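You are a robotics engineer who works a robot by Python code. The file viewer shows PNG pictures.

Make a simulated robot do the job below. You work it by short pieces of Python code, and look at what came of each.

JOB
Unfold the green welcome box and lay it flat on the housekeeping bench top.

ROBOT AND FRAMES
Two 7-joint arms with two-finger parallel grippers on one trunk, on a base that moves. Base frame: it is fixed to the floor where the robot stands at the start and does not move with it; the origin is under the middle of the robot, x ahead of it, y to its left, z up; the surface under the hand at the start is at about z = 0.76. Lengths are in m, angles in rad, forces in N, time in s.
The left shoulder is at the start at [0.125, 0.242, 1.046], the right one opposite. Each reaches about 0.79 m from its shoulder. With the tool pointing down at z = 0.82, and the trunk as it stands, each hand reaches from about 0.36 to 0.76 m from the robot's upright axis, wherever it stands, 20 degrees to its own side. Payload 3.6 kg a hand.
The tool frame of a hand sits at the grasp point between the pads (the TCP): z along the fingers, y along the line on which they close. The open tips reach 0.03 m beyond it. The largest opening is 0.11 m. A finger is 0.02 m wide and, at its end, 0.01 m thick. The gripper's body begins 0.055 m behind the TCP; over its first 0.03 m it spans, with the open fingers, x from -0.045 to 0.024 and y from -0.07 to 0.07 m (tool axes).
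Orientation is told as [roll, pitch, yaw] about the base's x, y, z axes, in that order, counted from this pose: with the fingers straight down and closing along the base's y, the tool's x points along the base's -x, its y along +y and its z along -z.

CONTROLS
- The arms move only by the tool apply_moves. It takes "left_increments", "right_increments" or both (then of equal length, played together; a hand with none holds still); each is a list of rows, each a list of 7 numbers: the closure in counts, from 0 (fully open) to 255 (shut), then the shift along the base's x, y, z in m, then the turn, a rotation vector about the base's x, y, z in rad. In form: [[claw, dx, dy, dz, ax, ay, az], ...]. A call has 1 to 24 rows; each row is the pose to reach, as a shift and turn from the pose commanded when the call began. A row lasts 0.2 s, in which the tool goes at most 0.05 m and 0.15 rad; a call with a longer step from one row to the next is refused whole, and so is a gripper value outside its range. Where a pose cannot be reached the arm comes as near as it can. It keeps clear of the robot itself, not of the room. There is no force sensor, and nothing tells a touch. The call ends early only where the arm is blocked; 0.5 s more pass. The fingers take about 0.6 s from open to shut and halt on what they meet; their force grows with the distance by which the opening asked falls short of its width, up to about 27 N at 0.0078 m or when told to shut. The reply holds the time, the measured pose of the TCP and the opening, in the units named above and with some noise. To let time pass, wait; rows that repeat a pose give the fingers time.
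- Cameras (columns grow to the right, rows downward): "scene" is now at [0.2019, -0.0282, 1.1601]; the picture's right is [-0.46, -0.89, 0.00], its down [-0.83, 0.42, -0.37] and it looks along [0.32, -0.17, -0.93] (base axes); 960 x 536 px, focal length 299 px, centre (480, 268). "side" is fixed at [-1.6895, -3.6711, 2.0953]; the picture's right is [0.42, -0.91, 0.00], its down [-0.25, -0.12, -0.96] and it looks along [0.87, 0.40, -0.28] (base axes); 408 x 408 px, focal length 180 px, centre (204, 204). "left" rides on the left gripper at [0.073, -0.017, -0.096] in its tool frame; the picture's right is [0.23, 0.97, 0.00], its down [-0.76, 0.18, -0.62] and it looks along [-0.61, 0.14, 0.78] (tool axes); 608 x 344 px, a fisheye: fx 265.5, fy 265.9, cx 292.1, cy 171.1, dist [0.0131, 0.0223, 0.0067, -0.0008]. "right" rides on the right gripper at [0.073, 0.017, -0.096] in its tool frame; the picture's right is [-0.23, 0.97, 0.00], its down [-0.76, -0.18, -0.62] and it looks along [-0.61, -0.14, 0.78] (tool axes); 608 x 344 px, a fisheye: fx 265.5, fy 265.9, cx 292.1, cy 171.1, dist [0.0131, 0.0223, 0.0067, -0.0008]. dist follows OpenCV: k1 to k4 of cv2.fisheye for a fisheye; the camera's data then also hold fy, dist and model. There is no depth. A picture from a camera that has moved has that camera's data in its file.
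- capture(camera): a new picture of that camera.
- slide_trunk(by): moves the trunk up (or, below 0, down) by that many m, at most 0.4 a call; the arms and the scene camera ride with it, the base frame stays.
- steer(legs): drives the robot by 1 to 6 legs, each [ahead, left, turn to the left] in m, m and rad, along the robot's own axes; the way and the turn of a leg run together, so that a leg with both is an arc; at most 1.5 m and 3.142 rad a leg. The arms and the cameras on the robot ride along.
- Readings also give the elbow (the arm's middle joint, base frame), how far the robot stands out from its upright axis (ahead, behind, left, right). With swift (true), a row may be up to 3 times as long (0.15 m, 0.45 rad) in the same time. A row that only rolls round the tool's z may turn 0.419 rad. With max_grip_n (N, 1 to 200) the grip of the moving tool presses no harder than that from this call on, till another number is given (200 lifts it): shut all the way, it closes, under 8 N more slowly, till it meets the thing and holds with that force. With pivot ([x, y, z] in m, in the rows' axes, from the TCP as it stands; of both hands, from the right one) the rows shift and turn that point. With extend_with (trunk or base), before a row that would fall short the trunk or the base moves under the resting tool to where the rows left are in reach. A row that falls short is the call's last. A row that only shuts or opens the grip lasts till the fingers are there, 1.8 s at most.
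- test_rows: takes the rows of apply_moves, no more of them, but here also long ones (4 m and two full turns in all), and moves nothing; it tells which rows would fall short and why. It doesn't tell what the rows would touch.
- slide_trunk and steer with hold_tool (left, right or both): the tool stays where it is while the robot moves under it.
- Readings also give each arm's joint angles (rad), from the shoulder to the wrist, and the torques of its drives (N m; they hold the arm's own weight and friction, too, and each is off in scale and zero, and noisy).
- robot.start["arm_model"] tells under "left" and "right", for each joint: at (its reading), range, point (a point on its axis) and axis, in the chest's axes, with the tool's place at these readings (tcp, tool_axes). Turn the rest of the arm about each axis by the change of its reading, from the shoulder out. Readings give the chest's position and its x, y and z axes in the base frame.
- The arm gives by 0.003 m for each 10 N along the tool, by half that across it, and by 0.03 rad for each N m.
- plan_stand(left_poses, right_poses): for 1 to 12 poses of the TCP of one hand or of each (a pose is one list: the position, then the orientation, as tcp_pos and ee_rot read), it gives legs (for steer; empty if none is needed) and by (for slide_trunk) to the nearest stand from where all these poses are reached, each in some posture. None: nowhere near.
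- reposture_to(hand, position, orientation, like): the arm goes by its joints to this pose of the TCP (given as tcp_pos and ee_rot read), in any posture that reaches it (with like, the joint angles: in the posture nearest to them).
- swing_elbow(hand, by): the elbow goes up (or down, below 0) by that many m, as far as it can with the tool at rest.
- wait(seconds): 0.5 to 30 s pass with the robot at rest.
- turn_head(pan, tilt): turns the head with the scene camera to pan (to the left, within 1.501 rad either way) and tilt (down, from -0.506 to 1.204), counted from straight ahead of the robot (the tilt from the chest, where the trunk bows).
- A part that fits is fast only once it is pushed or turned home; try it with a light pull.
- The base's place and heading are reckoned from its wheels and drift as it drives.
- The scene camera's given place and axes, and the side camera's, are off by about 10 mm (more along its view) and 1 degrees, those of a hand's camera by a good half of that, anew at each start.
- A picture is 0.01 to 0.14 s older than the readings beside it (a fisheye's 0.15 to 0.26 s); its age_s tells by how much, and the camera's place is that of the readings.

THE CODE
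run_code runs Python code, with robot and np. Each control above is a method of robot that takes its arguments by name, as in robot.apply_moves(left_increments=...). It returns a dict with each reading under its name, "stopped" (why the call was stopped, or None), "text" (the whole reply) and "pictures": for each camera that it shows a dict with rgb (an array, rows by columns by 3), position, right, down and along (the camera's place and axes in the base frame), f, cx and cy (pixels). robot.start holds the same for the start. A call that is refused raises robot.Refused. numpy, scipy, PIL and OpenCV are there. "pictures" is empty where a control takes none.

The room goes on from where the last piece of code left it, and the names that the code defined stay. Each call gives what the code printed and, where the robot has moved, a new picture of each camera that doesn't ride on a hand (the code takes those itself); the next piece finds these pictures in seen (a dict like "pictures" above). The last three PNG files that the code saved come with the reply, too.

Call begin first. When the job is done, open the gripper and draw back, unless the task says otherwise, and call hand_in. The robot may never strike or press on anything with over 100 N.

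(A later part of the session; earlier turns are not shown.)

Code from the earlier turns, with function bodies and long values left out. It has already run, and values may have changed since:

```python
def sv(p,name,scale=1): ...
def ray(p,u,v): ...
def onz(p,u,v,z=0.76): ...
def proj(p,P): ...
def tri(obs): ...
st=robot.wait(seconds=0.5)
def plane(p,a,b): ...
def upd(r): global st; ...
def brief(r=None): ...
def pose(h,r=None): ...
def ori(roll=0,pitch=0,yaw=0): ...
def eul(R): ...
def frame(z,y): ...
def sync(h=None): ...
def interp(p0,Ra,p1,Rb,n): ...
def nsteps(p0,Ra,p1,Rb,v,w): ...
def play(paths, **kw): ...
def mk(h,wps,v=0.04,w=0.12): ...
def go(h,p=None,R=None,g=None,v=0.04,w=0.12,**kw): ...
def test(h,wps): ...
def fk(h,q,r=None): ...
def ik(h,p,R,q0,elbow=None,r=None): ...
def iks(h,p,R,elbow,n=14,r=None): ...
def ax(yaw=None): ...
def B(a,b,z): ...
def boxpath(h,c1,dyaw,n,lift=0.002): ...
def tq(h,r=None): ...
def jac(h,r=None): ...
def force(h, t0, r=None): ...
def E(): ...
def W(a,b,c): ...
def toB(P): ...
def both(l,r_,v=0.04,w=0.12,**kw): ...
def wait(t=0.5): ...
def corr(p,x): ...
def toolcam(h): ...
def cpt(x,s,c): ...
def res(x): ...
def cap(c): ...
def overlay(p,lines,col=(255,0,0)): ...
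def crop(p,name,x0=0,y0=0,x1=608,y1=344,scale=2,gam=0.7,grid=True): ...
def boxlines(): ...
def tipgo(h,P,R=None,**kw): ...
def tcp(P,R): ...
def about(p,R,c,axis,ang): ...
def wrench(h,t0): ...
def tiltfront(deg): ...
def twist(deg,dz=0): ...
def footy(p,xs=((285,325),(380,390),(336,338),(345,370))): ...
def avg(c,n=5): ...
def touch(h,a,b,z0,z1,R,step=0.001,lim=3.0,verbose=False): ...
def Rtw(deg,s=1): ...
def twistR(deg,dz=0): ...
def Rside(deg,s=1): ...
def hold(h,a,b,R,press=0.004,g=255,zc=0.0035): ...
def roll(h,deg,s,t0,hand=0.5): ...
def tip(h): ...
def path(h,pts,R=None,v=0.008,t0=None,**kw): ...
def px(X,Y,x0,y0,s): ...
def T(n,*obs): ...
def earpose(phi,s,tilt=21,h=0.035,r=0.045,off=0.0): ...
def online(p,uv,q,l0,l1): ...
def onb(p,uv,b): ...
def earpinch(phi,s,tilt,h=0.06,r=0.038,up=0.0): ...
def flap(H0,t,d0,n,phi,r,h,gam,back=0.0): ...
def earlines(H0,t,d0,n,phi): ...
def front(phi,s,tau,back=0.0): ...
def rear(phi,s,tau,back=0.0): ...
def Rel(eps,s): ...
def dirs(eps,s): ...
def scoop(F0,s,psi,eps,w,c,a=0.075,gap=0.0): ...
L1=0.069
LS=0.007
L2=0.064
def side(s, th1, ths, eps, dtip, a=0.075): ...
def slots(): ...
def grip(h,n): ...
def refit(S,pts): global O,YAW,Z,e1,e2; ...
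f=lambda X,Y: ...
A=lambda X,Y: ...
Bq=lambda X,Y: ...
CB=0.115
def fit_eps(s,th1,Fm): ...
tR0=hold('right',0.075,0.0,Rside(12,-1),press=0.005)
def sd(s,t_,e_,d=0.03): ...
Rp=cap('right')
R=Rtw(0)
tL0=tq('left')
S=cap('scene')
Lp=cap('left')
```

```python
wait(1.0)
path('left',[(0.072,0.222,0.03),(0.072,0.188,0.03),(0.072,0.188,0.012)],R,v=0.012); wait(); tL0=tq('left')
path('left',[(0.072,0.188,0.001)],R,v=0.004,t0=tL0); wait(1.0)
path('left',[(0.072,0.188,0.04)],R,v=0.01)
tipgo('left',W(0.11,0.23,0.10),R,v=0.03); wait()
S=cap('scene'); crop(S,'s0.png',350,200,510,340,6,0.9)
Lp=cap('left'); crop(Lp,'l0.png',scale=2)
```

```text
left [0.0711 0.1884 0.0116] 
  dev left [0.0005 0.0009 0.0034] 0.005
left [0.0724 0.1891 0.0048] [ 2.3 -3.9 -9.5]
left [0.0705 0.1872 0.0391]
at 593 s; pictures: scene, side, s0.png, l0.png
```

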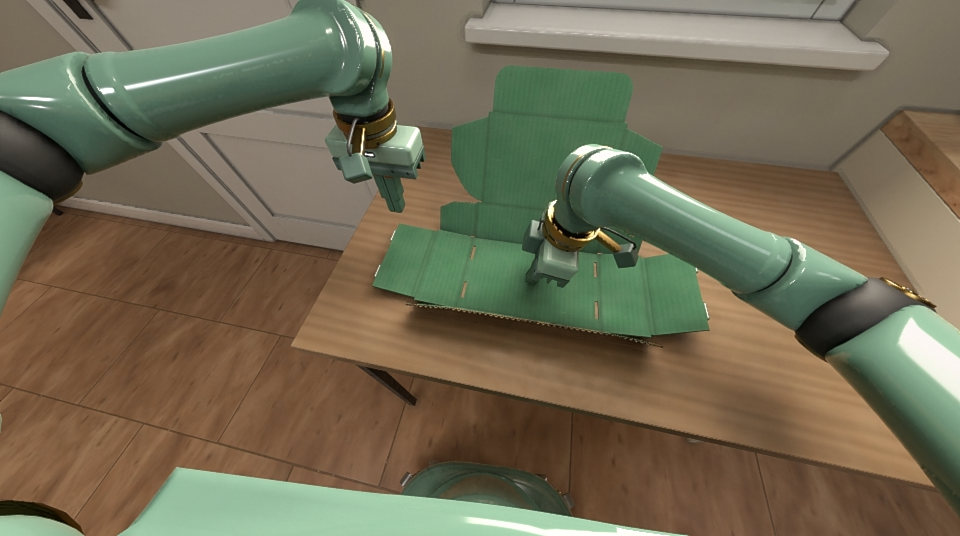

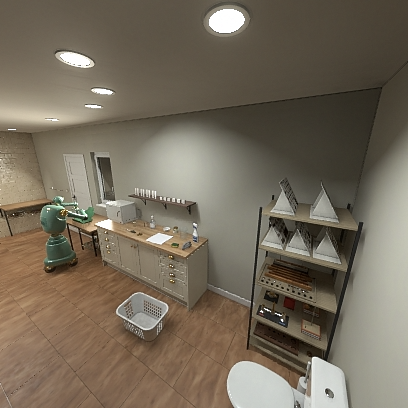

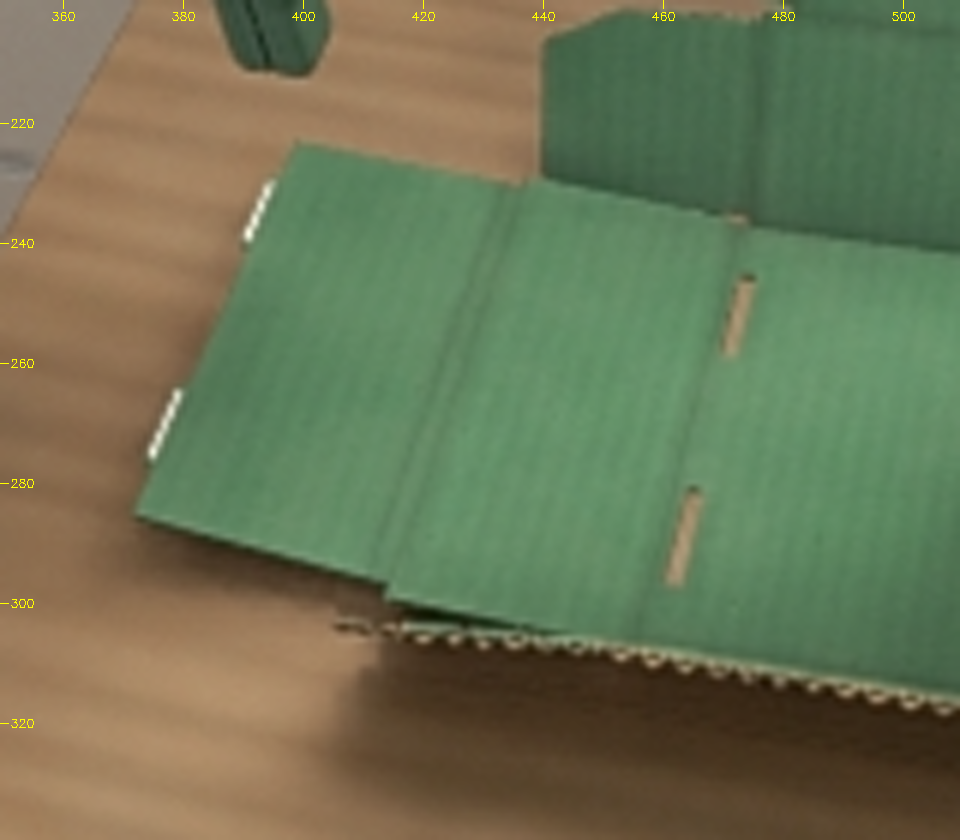

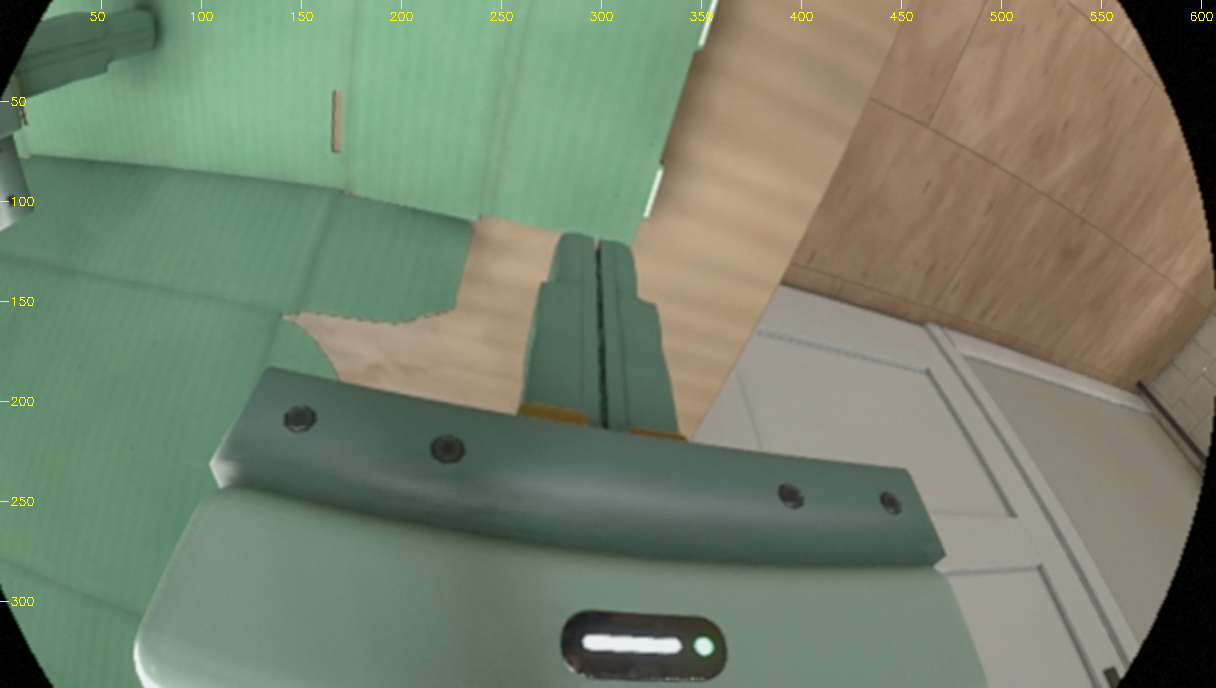

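```python
tipgo('left',W(0.02,0.27,0.13),Rside(25,1),v=0.03,w=0.15); wait()
Lq=cap('left'); crop(Lq,'l0.png',scale=2)
S=cap('scene')
```

```text
at 596 s; pictures: scene, side, l0.png
```

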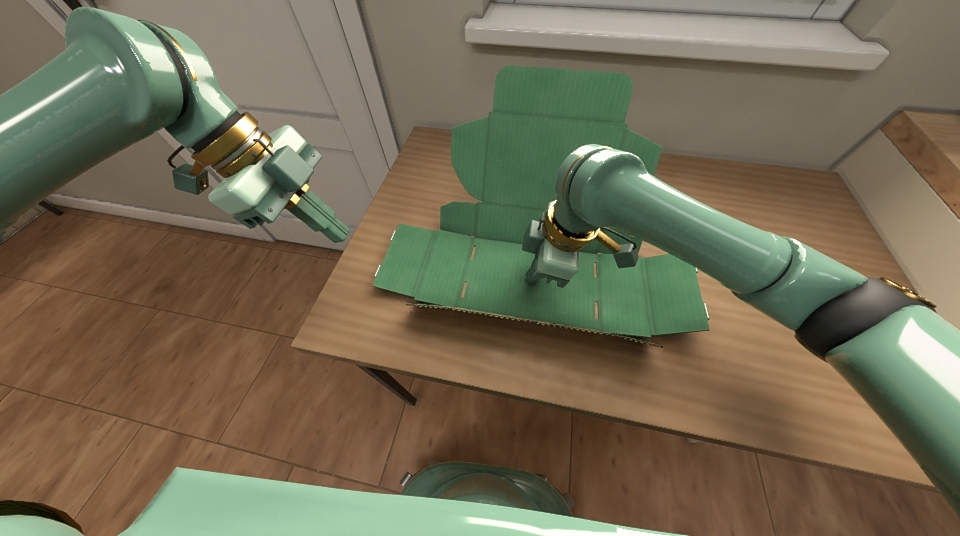

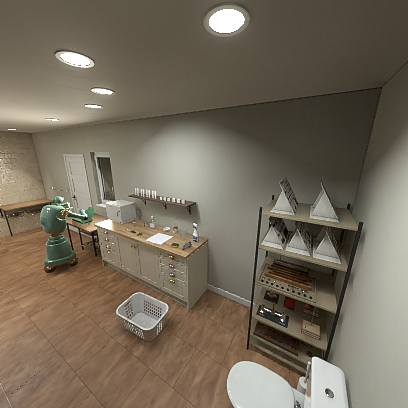

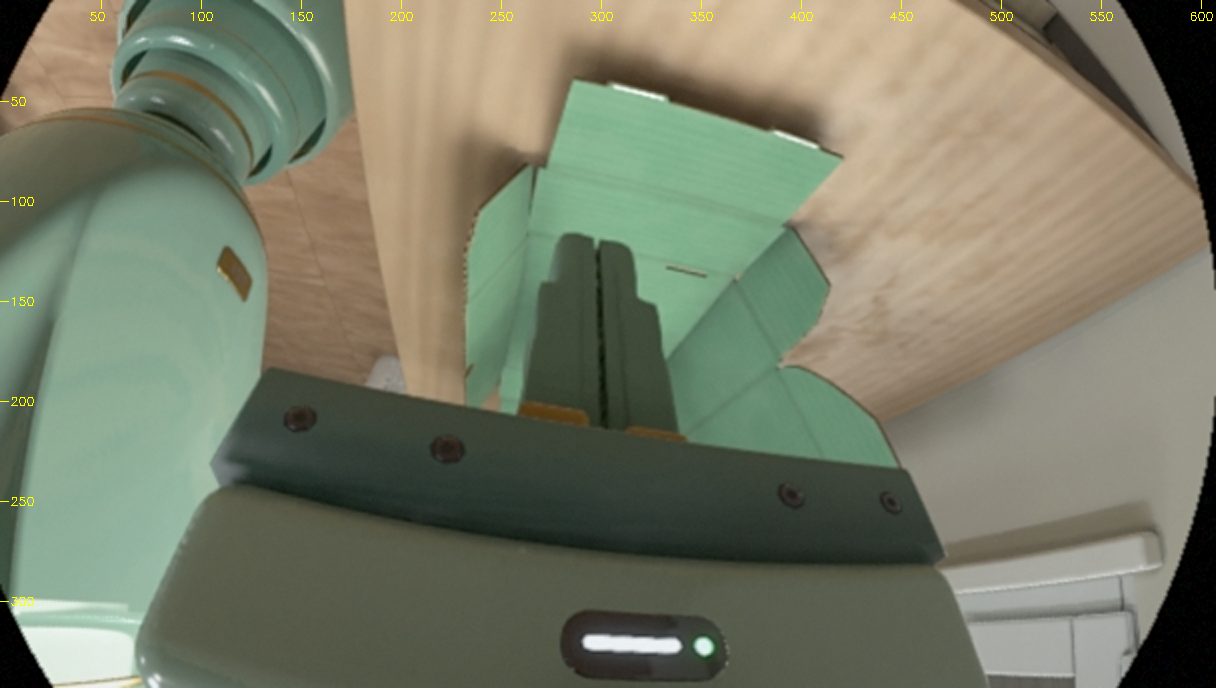

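```python
T('Lfront tip',(S,*px(135,513,350,200,6)),(Lq,*px(574,81,0,0,2)))
T('Lrear tip',(S,*px(297,142,350,200,6)),(Lq,*px(842,157,0,0,2)))
T('Lfront strip',(S,*px(389,582,350,200,6)),(Lq,*px(546,166,0,0,2)))
crop(Lq,'l0.png',240,20,440,130,6)
```

```text
Lfront tip [0.0043 0.2564 0.0214] [0.0001, 0.0001]
Lrear tip [0.1402 0.257  0.0204] [0.0006, 0.0006]
Lfront strip [0.0013 0.1861 0.0084] [0.0012, 0.0012]
at 596 s; pictures: l0.png
```

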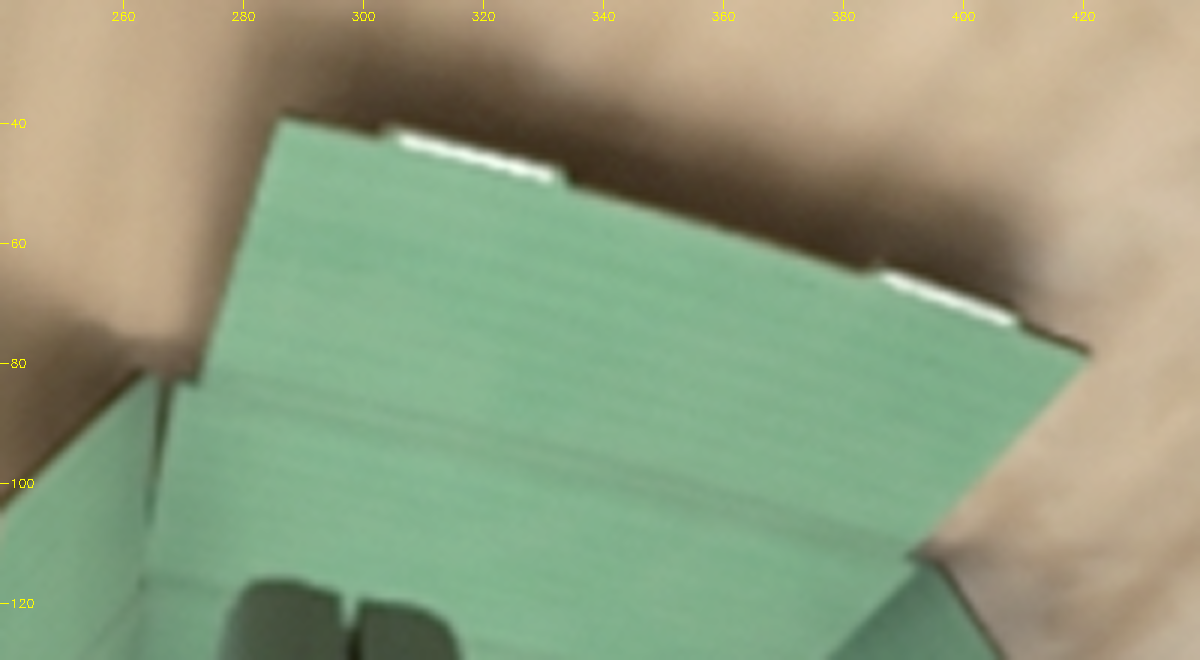

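```python
tipgo('right',W(0.075,0.0,0.03),v=0.01)
tipgo('right',W(0.06,-0.05,0.13),v=0.03)
tipgo('right',W(0.03,-0.27,0.14),Rside(20,-1),v=0.03); wait()
print(st['right_elbow'],st['left_elbow'])
Rq=cap('right'); crop(Rq,'r0.png',scale=2)
S=cap('scene'); crop(S,'s0.png',560,220,740,360,6,0.9)
crop(S,'s1.png',430,220,630,340,6,0.9)
brief()
```

```text
[0.0466, -0.5509, 1.0592] [0.1325, 0.5154, 1.0217]
t 600.8 stopped None
  left [0.3263, 0.2372, 0.916] [-0.002, -0.435, -1.66] w 0.0 q [1.351, 1.148, -0.96, 2.1, 2.353, -1.805, -0.187]
  right [0.287, -0.3224, 0.9285] [0.003, -0.351, 1.478] w 0.0 q [1.152, 1.459, -0.742, 2.194, 2.405, -1.791, -0.206]
at 601 s; pictures: scene, side, r0.png, s0.png, s1.png
```

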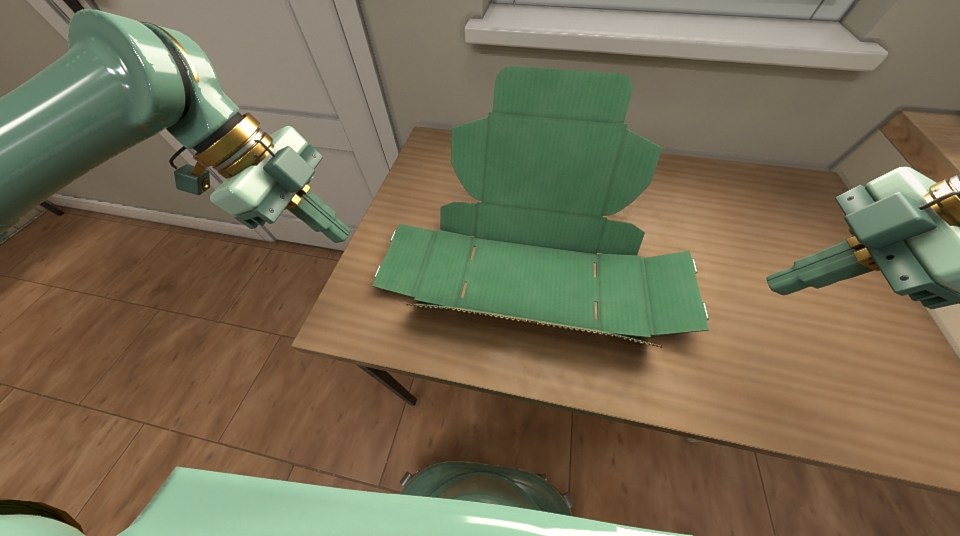

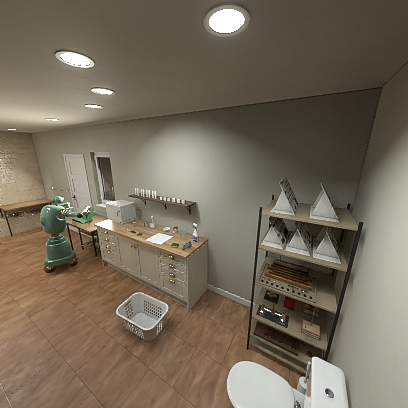

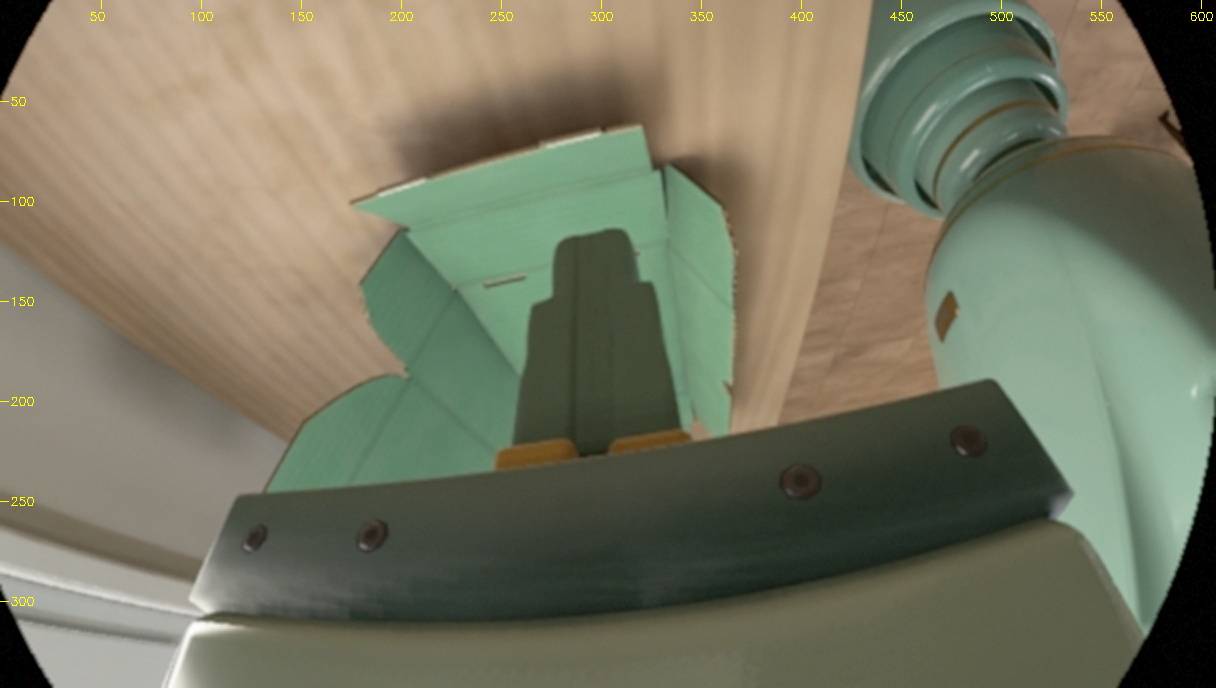

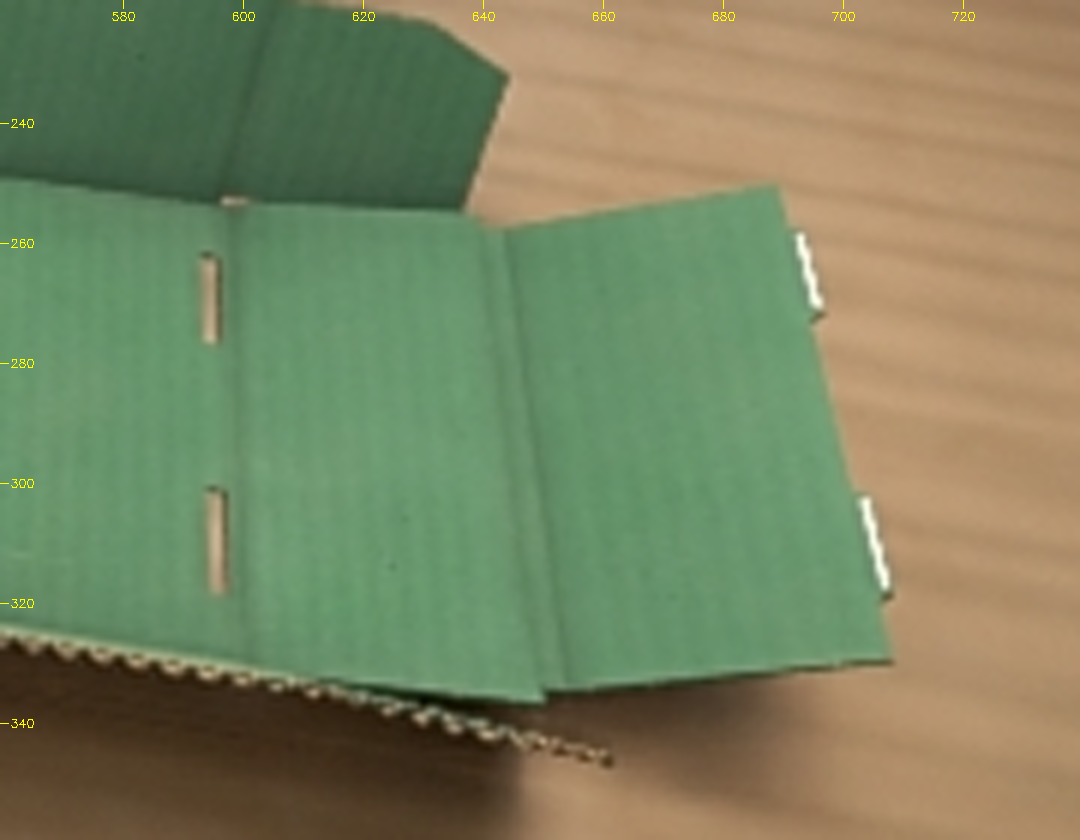

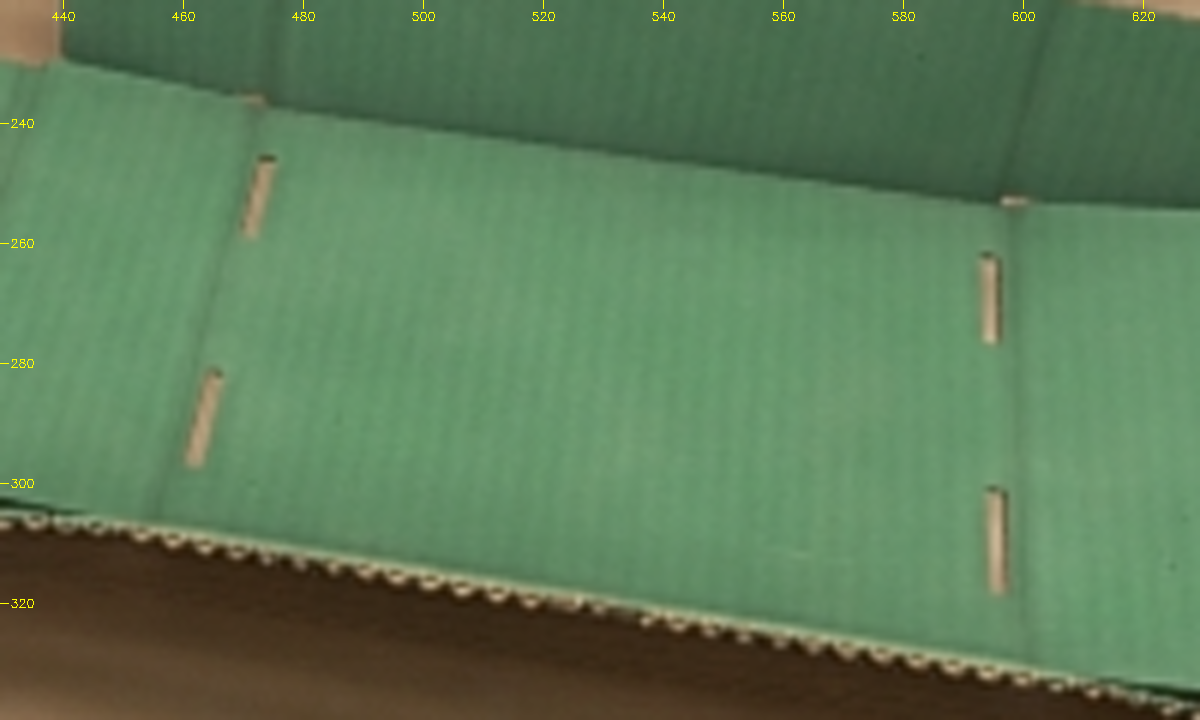

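```python
refit(S,[px(205,419,430,220,6),px(258,197,430,220,6),px(997,541,430,220,6),px(990,299,430,220,6)])
A_=T('Rfront tip',(S,*px(891,661,560,220,6)),(Rq,*px(642,127,0,0,2)))
B_=T('Rrear tip',(S,*px(777,184,560,220,6)),(Rq,*px(351,204,0,0,2)))
C_=T('Rfront strip',(S,*px(545,702,560,220,6)),(Rq,*px(661,170,0,0,2)))
tL0=hold('left',0.075,0.0,Rside(12,1),press=0.005)
for th,ep in [(6,40),(6,55),(20,72),(56,70),(84,63),(80,40),(80,26)]:
    print(th,ep,toB(sd(-1,th,ep)[0]))
test('right',[sd(-1,6,45,0.10),sd(-1,6,45,0.04),sd(-1,20,60),sd(-1,56,70),sd(-1,84,63),sd(-1,80,40),sd(-1,80,26)])
```

```text
O [ 0.2809 -0.0419  0.76  ] -0.08225698319271567 [-0.0009 -0.0008  0.0008 -0.0008 -0.0007  0.0008  0.0008  0.0008]
Rfront tip [ 0.0056 -0.2442  0.0525] [0.001, 0.001]
Rrear tip [ 0.1419 -0.2447  0.0527] [0.0001, 0.0001]
Rfront strip [-0.0015 -0.1848  0.0138] [0.0002, 0.0002]
  dev left [-0.0012  0.0008  0.0052] 0.008
hold left [0.0738 0.0008 0.0061] [  1.9  -3.  -13.4]
6 40 [ 0.075  -0.2357  0.0498]
6 55 [ 0.075  -0.2238  0.0611]
20 72 [ 0.075  -0.2031  0.0868]
56 70 [ 0.075  -0.1771  0.1209]
84 63 [ 0.075  -0.1513  0.1299]
80 40 [ 0.075  -0.1761  0.1138]
80 26 [ 0.075  -0.1848  0.1012]
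every row is in reach
at 606 s; pictures: scene, side
```

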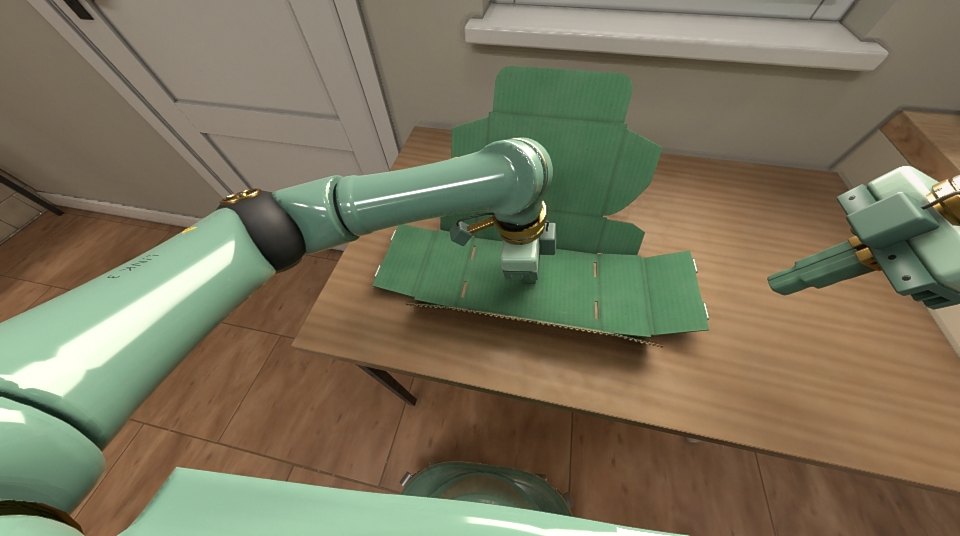

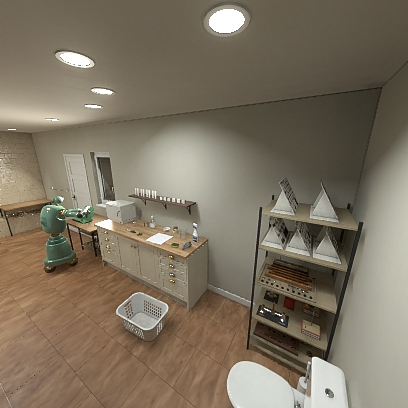

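```python
p,R=sd(-1,9,38,0.085)
go('right',p+np.array([0,0,0.05]),Rel(60,-1),g=175,v=0.03,w=0.13); print(st['right_elbow'])
go('right',p+np.array([0,0,0.02]),Rel(45,-1),v=0.02,w=0.1); print(st['right_elbow'])
brief()
Rq=cap('right'); crop(Rq,'r0.png',scale=2)
```

```text
[0.0651, -0.5471, 1.0403]
[0.0477, -0.5472, 1.036]
t 611.3 stopped None
  left [0.3551, -0.0411, 0.7951] [0.001, -0.215, -1.651] w 0.0 q [1.398, 0.201, -1.356, 1.653, 1.784, -1.824, 0.3]
  right [0.3328, -0.3253, 0.8643] [0.781, -0.005, -0.084] w 0.035 q [0.979, 1.429, -0.881, 1.874, 2.55, -1.344, 0.658]
at 611 s; pictures: scene, side, r0.png
```

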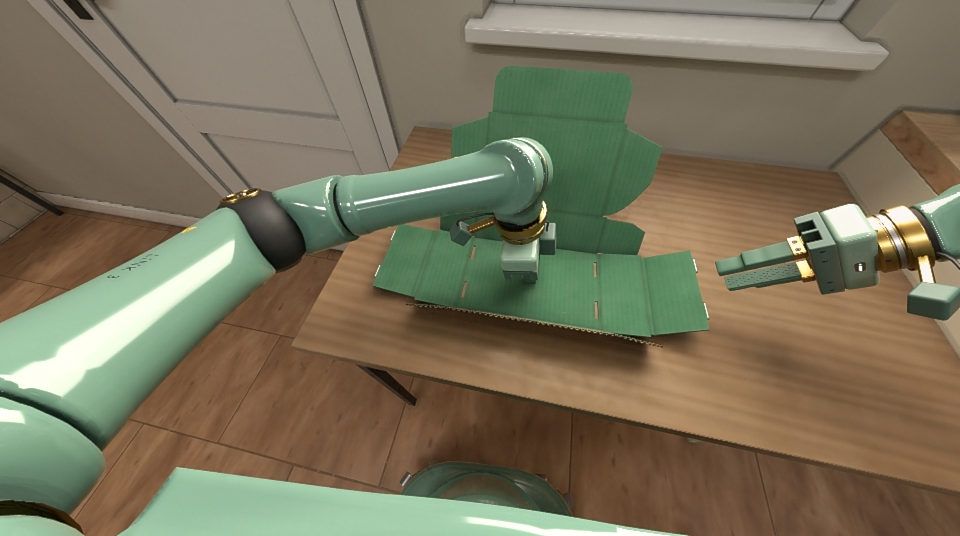

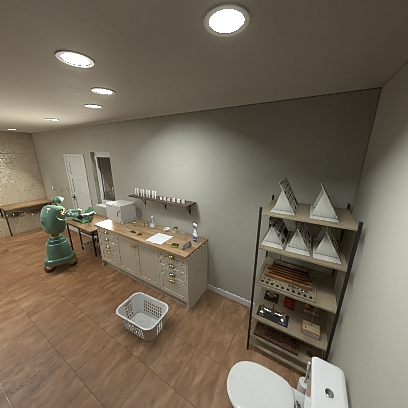

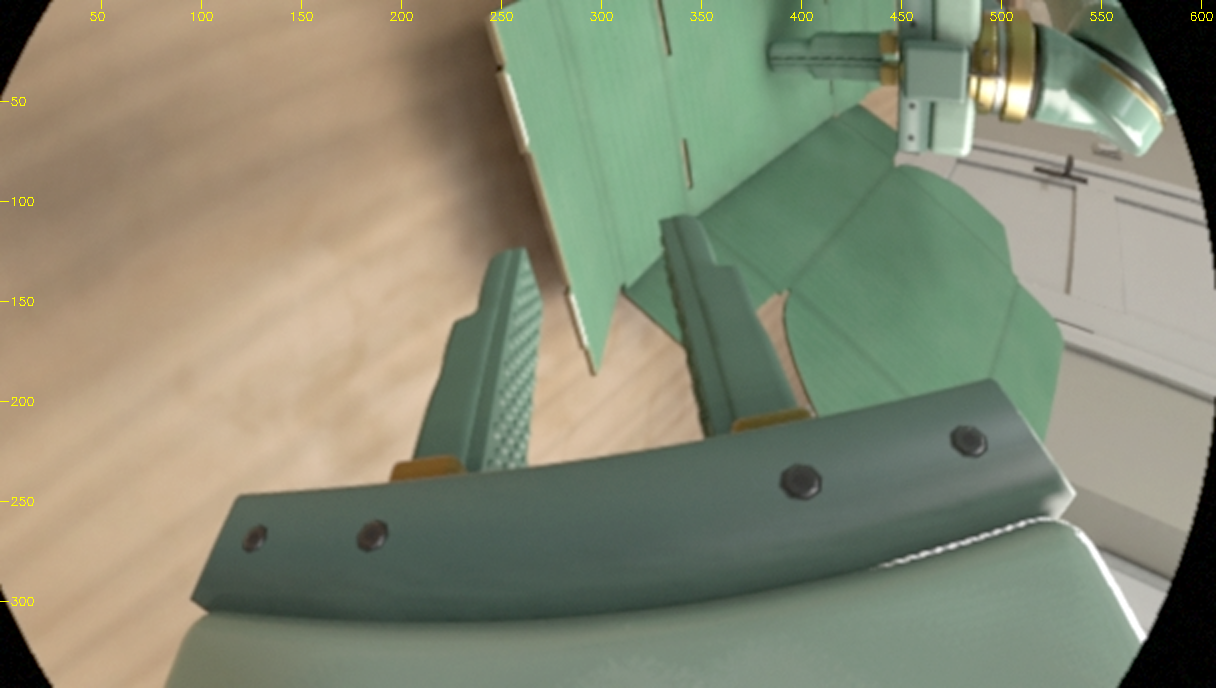

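```python
F=W(0.075,-0.2445,0.051)
p,R=sd(-1,9,37,0.03); print('foot in tool',R.inv().apply(F-p))
go('right',*sd(-1,9,37,0.08),v=0.015,w=0.08); print(st['right_elbow'])
wait(); tR0=tq('right')
go('right',*sd(-1,9,37,0.03),v=0.012); print(force('right',tR0))
Rq=cap('right'); crop(Rq,'r0.png',scale=2)
```

```text
foot in tool [-0.     -0.0043 -0.0059]
[0.048, -0.5473, 1.025]
[ 1.2  3.2 -2.8]
at 614 s; pictures: scene, side, r0.png
```

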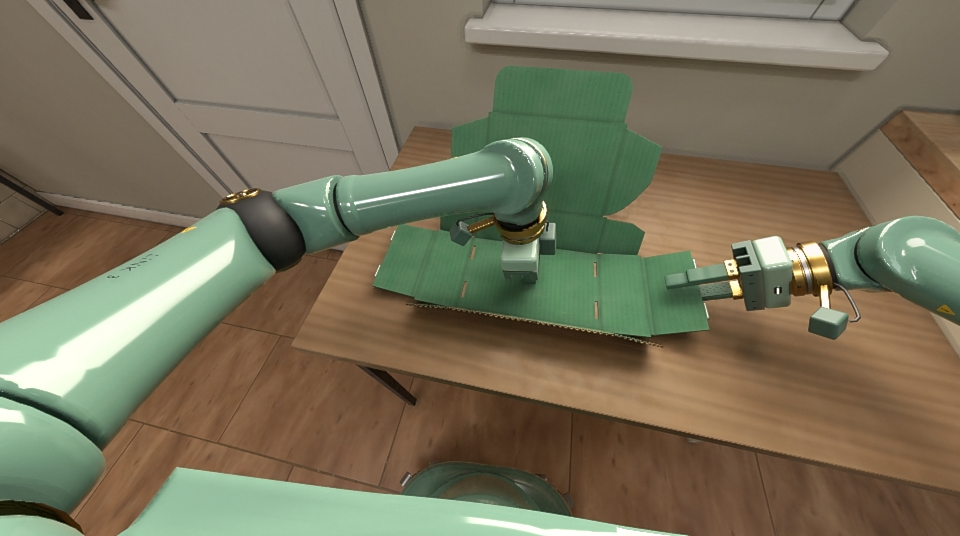

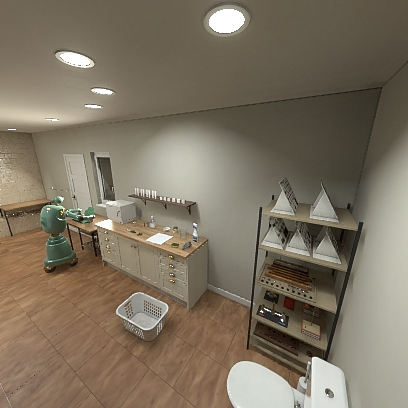

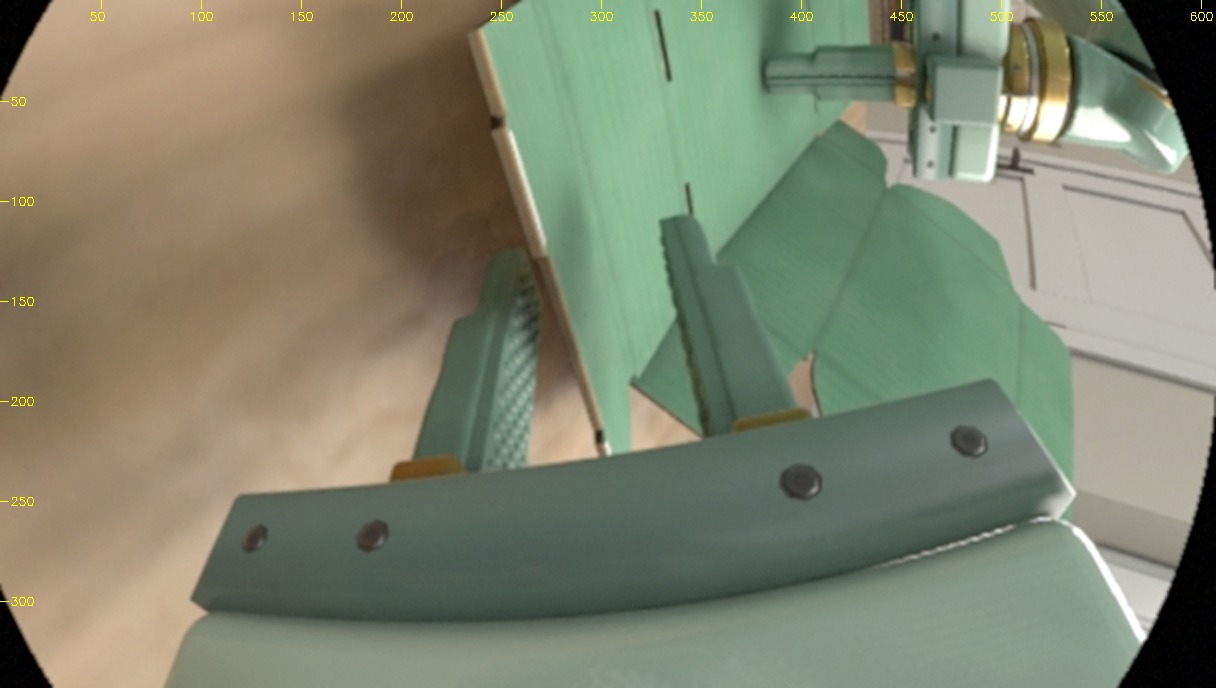

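```python
go('right',*sd(-1,7,35),v=0.005)
grip('right',8); wait(); tR0=tq('right')
for th,ep in [(18,42),(30,45),(42,45),(54,43),(64,39),(72,33),(76,28)]:
    go('right',*sd(-1,th,ep),v=0.008,w=0.06); print(th,ep,force('right',tR0),force('left',tL0),st['right_grip_width'],st['right_elbow'])
wait(1.0)
Rq=cap('right'); crop(Rq,'r0.png',scale=2)
S=cap('scene'); crop(S,'s0.png',560,190,760,360,5,0.9)
```

```text
grip 0.0027
18 42 [ 1.3 -0.2  0.2] [  2.3  -1.9 -12.8] 0.0025 [0.0646, -0.5428, 1.0079]
30 45 [ 1.9  3.1 -0.3] [  2.3  -1.8 -12.1] 0.0025 [0.0723, -0.537, 1.0136]
42 45 [ 4.1  4.7 -0.3] [  1.2  -1.  -11.5] 0.0025 [0.0756, -0.5361, 1.0142]
54 43 [3.2 3.5 1.3] [  2.   -1.  -11.8] 0.0025 [0.0791, -0.538, 1.0132]
64 39 [3.5 4.3 2.5] [  1.8  -1.6 -12.7] 0.0025 [0.0772, -0.5371, 1.0078]
72 33 [ 2.1  4.8 -0.2] [  1.1  -0.9 -11.4] 0.0025 [0.0729, -0.5369, 1.0021]
76 28 [ 0.6  4.4 -0.1] [  1.8  -1.7 -12.4] 0.0025 [0.0714, -0.5334, 0.9951]
at 624 s; pictures: scene, side, r0.png, s0.png
```

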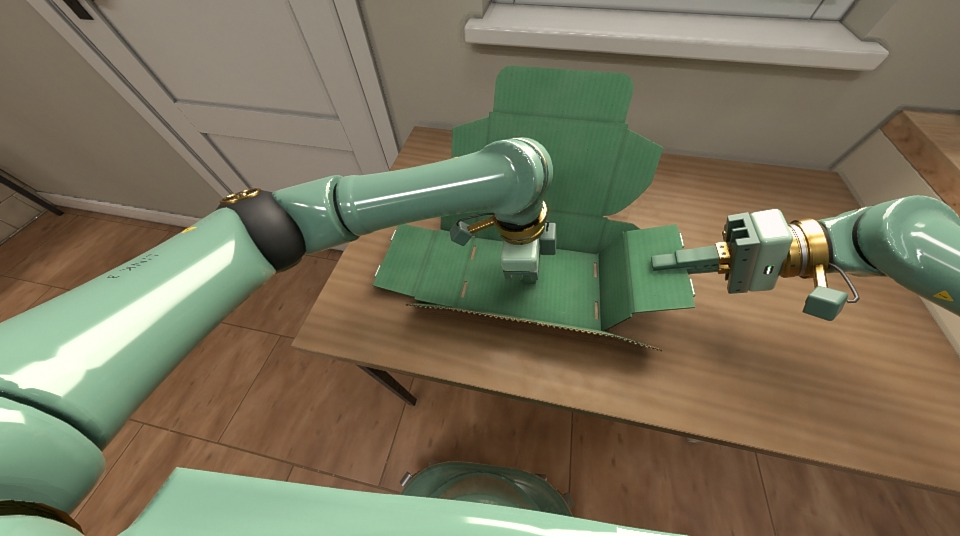

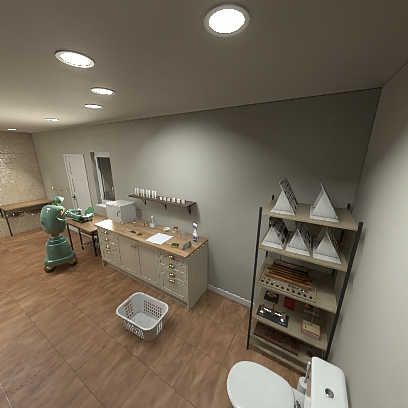

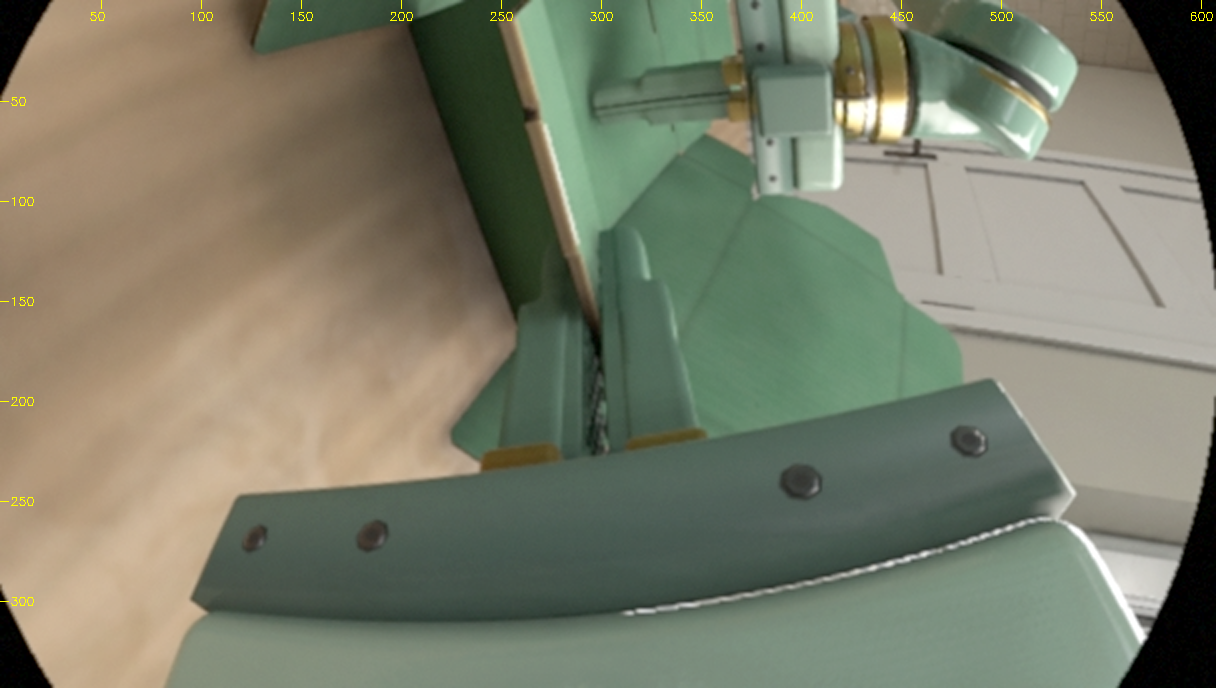

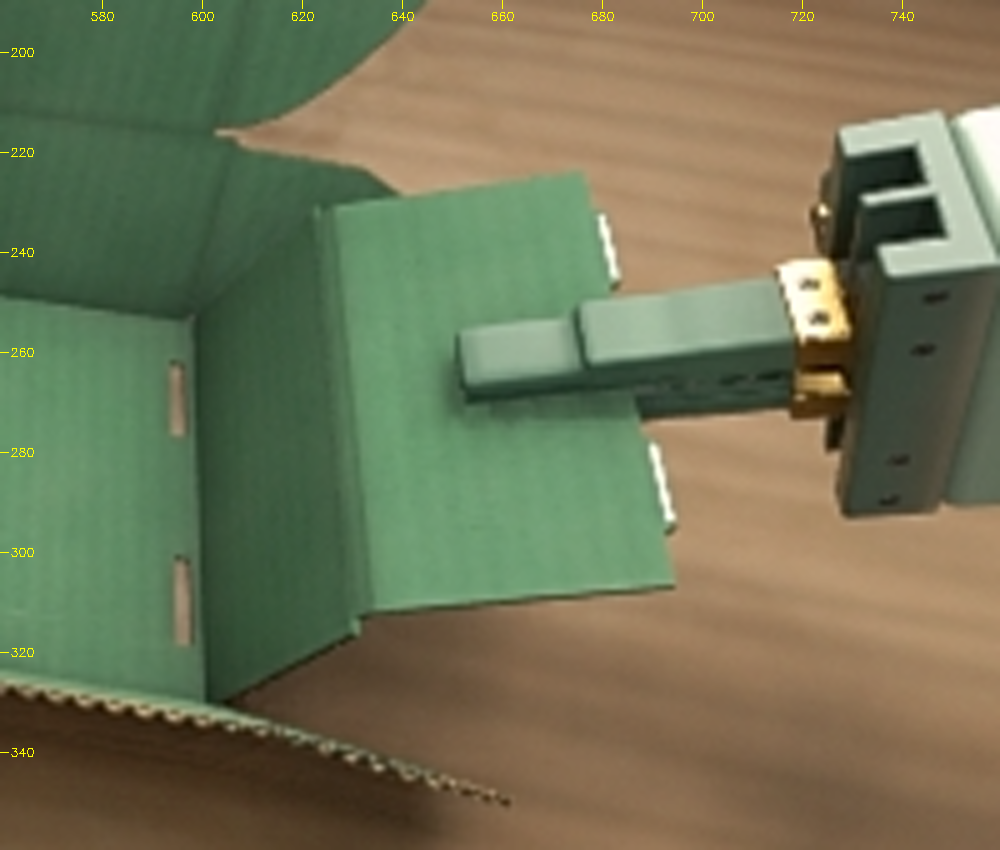

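```python
def ona(p,u,v,a):
    X0=toB(onz(p,u,v,0.76)); X1=toB(onz(p,u,v,0.86)); t=(a-X0[0])/(X1[0]-X0[0]); return X0+t*(X1-X0)
def onr(p,u,v,c,r):
    # point of the ray at distance r from a crease along e1 through c=(b,z); both solutions
    X0=toB(onz(p,u,v,0.76)); X1=toB(onz(p,u,v,0.86)); d=X1-X0; o=X0[1:]-np.array(c); dd=d[1:]
    ts=np.roots([dd@dd,2*o@dd,o@o-r*r]); return [X0+t.real*d for t in ts]
for n,q in [('outer front',(358,634)),('outer rear',(316,208))]:
    print(n,onr(S,*px(*q,560,190,5),(-0.115,0.003),0.069))
print(ona(S,*px(583,171,560,190,5),0.142),ona(S,*px(336,207,560,190,5),0.142),ona(S,*px(316,208,560,190,5),0.1475))
print(toB(pose('right')[0]))
```

```text
outer front [array([-0.0021, -0.1346,  0.0691]), array([ 0.0478, -0.1772, -0.0268])]
outer rear [array([ 0.1493, -0.1348,  0.0691]), array([ 0.2374, -0.1773, -0.0266])]
[ 0.142  -0.1964  0.1072] [ 0.142  -0.1368  0.0787] [ 0.1475 -0.1339  0.0711]
[ 0.0746 -0.1901  0.102 ]
at 624 s; pictures: none, as the robot has not moved
```

```python
for th,ep in [(70,34),(62,42),(54,48)]:
    go('right',*sd(-1,th,ep),v=0.008,w=0.06); print(th,ep,force('right',tR0))
go('right',g=110); wait()
go('right',*sd(-1,54,48,0.09),v=0.015); wait()
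S=cap('scene'); crop(S,'s0.png',560,190,760,360,5,0.9)
Rq=cap('right'); crop(Rq,'r0.png',scale=2)
```

```text
70 34 [1.6 2.2 1. ]
62 42 [4.2 3.7 0.3]
54 48 [ 1.1  3.9 -1.7]
at 630 s; pictures: scene, side, s0.png, r0.png
```

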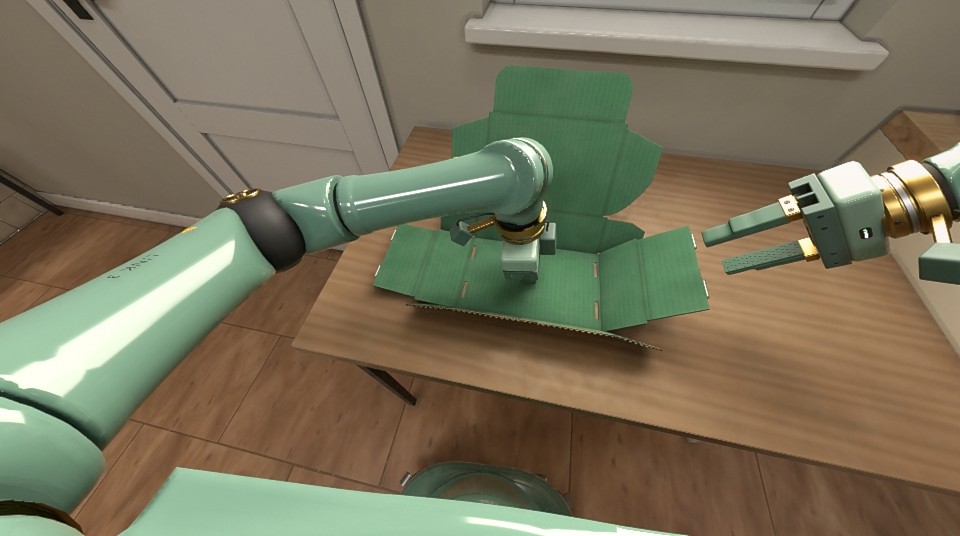

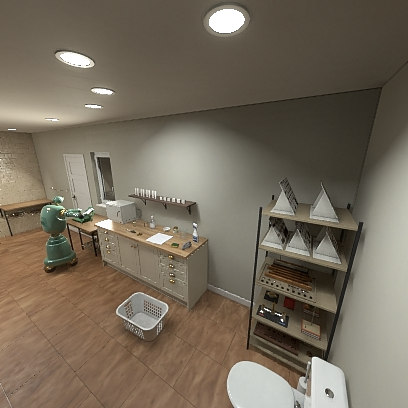

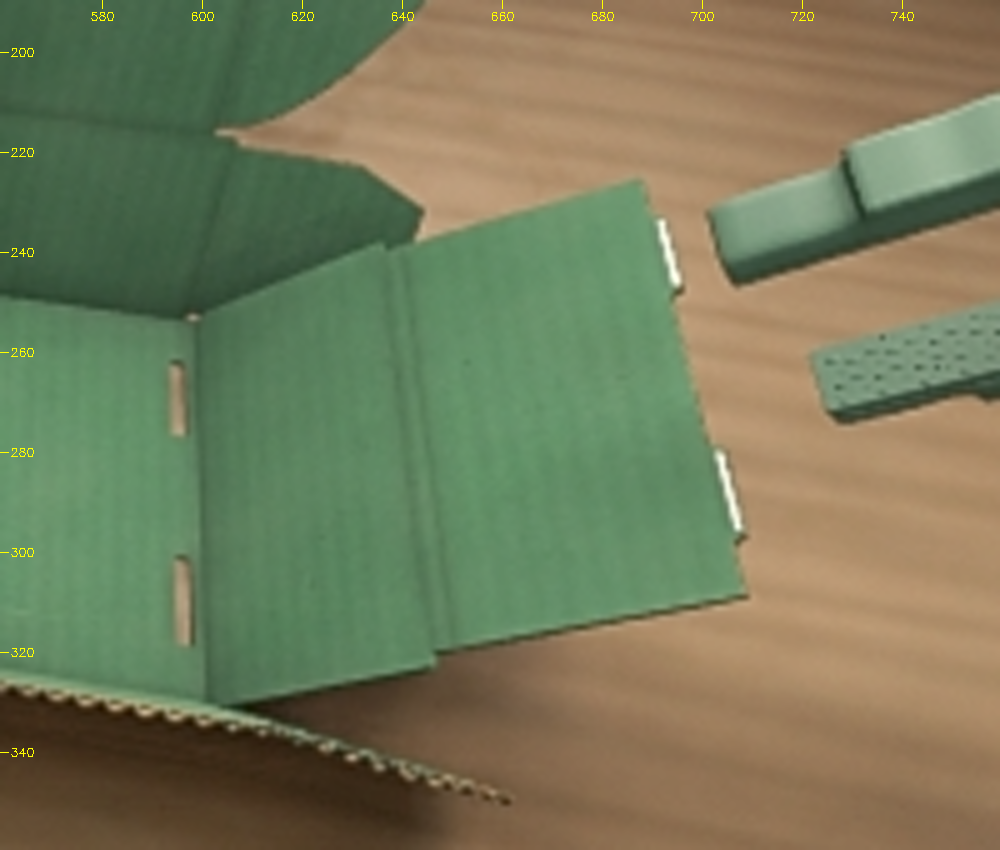

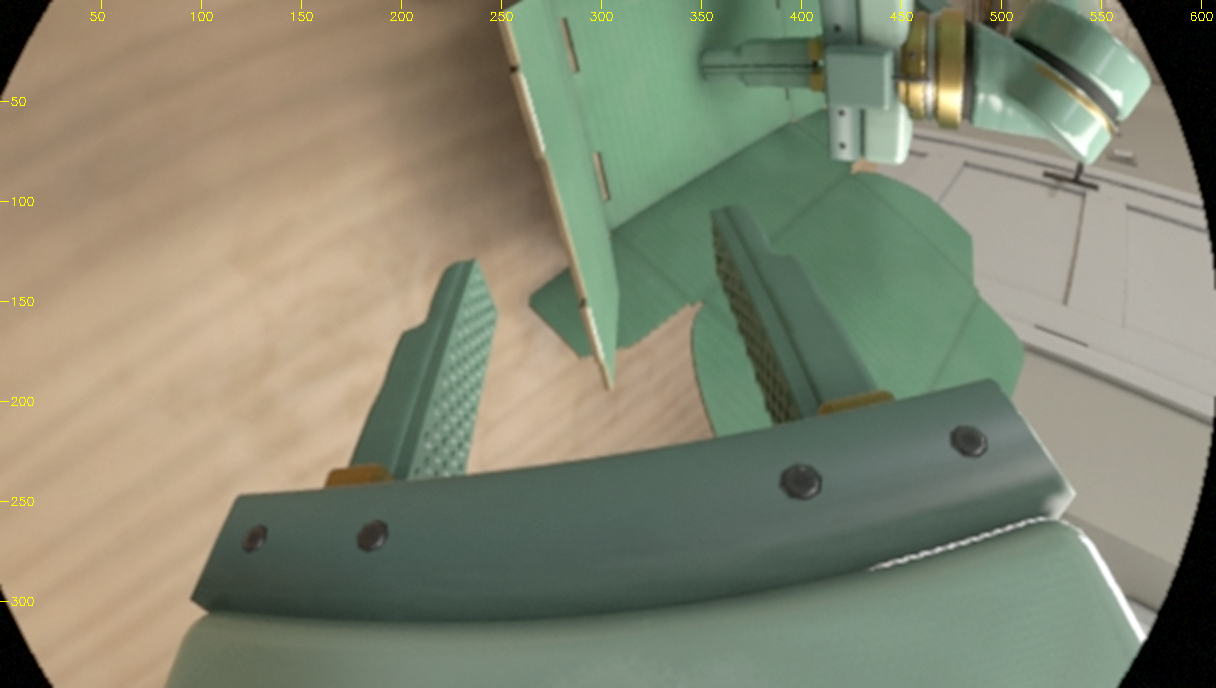

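```python
o_=onr(S,*px(384,242,560,190,5),(-0.115,0.003),0.069)[0]; print(o_, onr(S,*px(436,666,560,190,5),(-0.115,0.003),0.069)[0])
f_=T('tip',(S,*px(641,180,560,190,5)),(Rq,*px(612,389,0,0,2)))
print('outer',np.degrees(np.arctan2(o_[2]-0.003,-o_[1]-0.115)),'inner',np.degrees(np.arctan2(f_[2]-o_[2],o_[1]-f_[1])))
```

```text
[ 0.1536 -0.1634  0.0522] [-0.0002 -0.1619  0.0536]
tip [ 0.1437 -0.2139  0.1062] [0.0011, 0.0011]
outer 45.44530490579464 inner 46.954095079396645
at 630 s; pictures: none, as the robot has not moved
```

```python
go('right',*sd(-1,45,46,0.085),v=0.012,g=140)
go('right',*sd(-1,45,46,0.03),v=0.012)
grip('right',8); wait(); tR0=tq('right')
for th,ep in [(56,44),(66,39),(74,33),(80,27),(84,23)]:
    go('right',*sd(-1,th,ep),v=0.008,w=0.06); print(th,ep,force('right',tR0),force('left',tL0),st['right_grip_width'],st['right_elbow'])
wait(2.0)
S=cap('scene'); crop(S,'s0.png',560,190,760,360,5,0.9)
for th,ep in [(78,28),(70,34),(62,40),(54,44)]:
    go('right',*sd(-1,th,ep),v=0.008,w=0.06); print(th,ep,force('right',tR0))
go('right',g=110); wait()
go('right',*sd(-1,54,44,0.09),v=0.015); wait()
S=cap('scene'); crop(S,'s1.png',560,190,760,360,5,0.9)
Rq=cap('right'); crop(Rq,'r0.png',scale=2)
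```

```text
grip 0.0027
56 44 [-1.2 -0.6  1.9] [  0.    0.3 -11.4] 0.0027 [0.0834, -0.5343, 1.0141]
66 39 [-0.3  0.3  3.1] [  0.1  -1.  -12.4] 0.0027 [0.0787, -0.5355, 1.0136]
74 33 [-1.7  0.6  3. ] [  0.4  -1.3 -12.4] 0.0027 [0.0778, -0.5339, 1.0048]
80 27 [-1.6  0.6  1.2] [  0.2  -1.7 -12.4] 0.0027 [0.0718, -0.5347, 0.9954]
84 23 [-1.5  0.7  1.9] [ -0.3  -0.9 -11. ] 0.0027 [0.0726, -0.5305, 0.9878]
78 28 [-1.9 -2.3  1.1]
70 34 [-0.4 -0.5 -0.1]
62 40 [-4.  -0.3  0. ]
54 44 [-3.8  0.4 -1.5]
at 649 s; pictures: scene, side, s0.png, s1.png, r0.png
```

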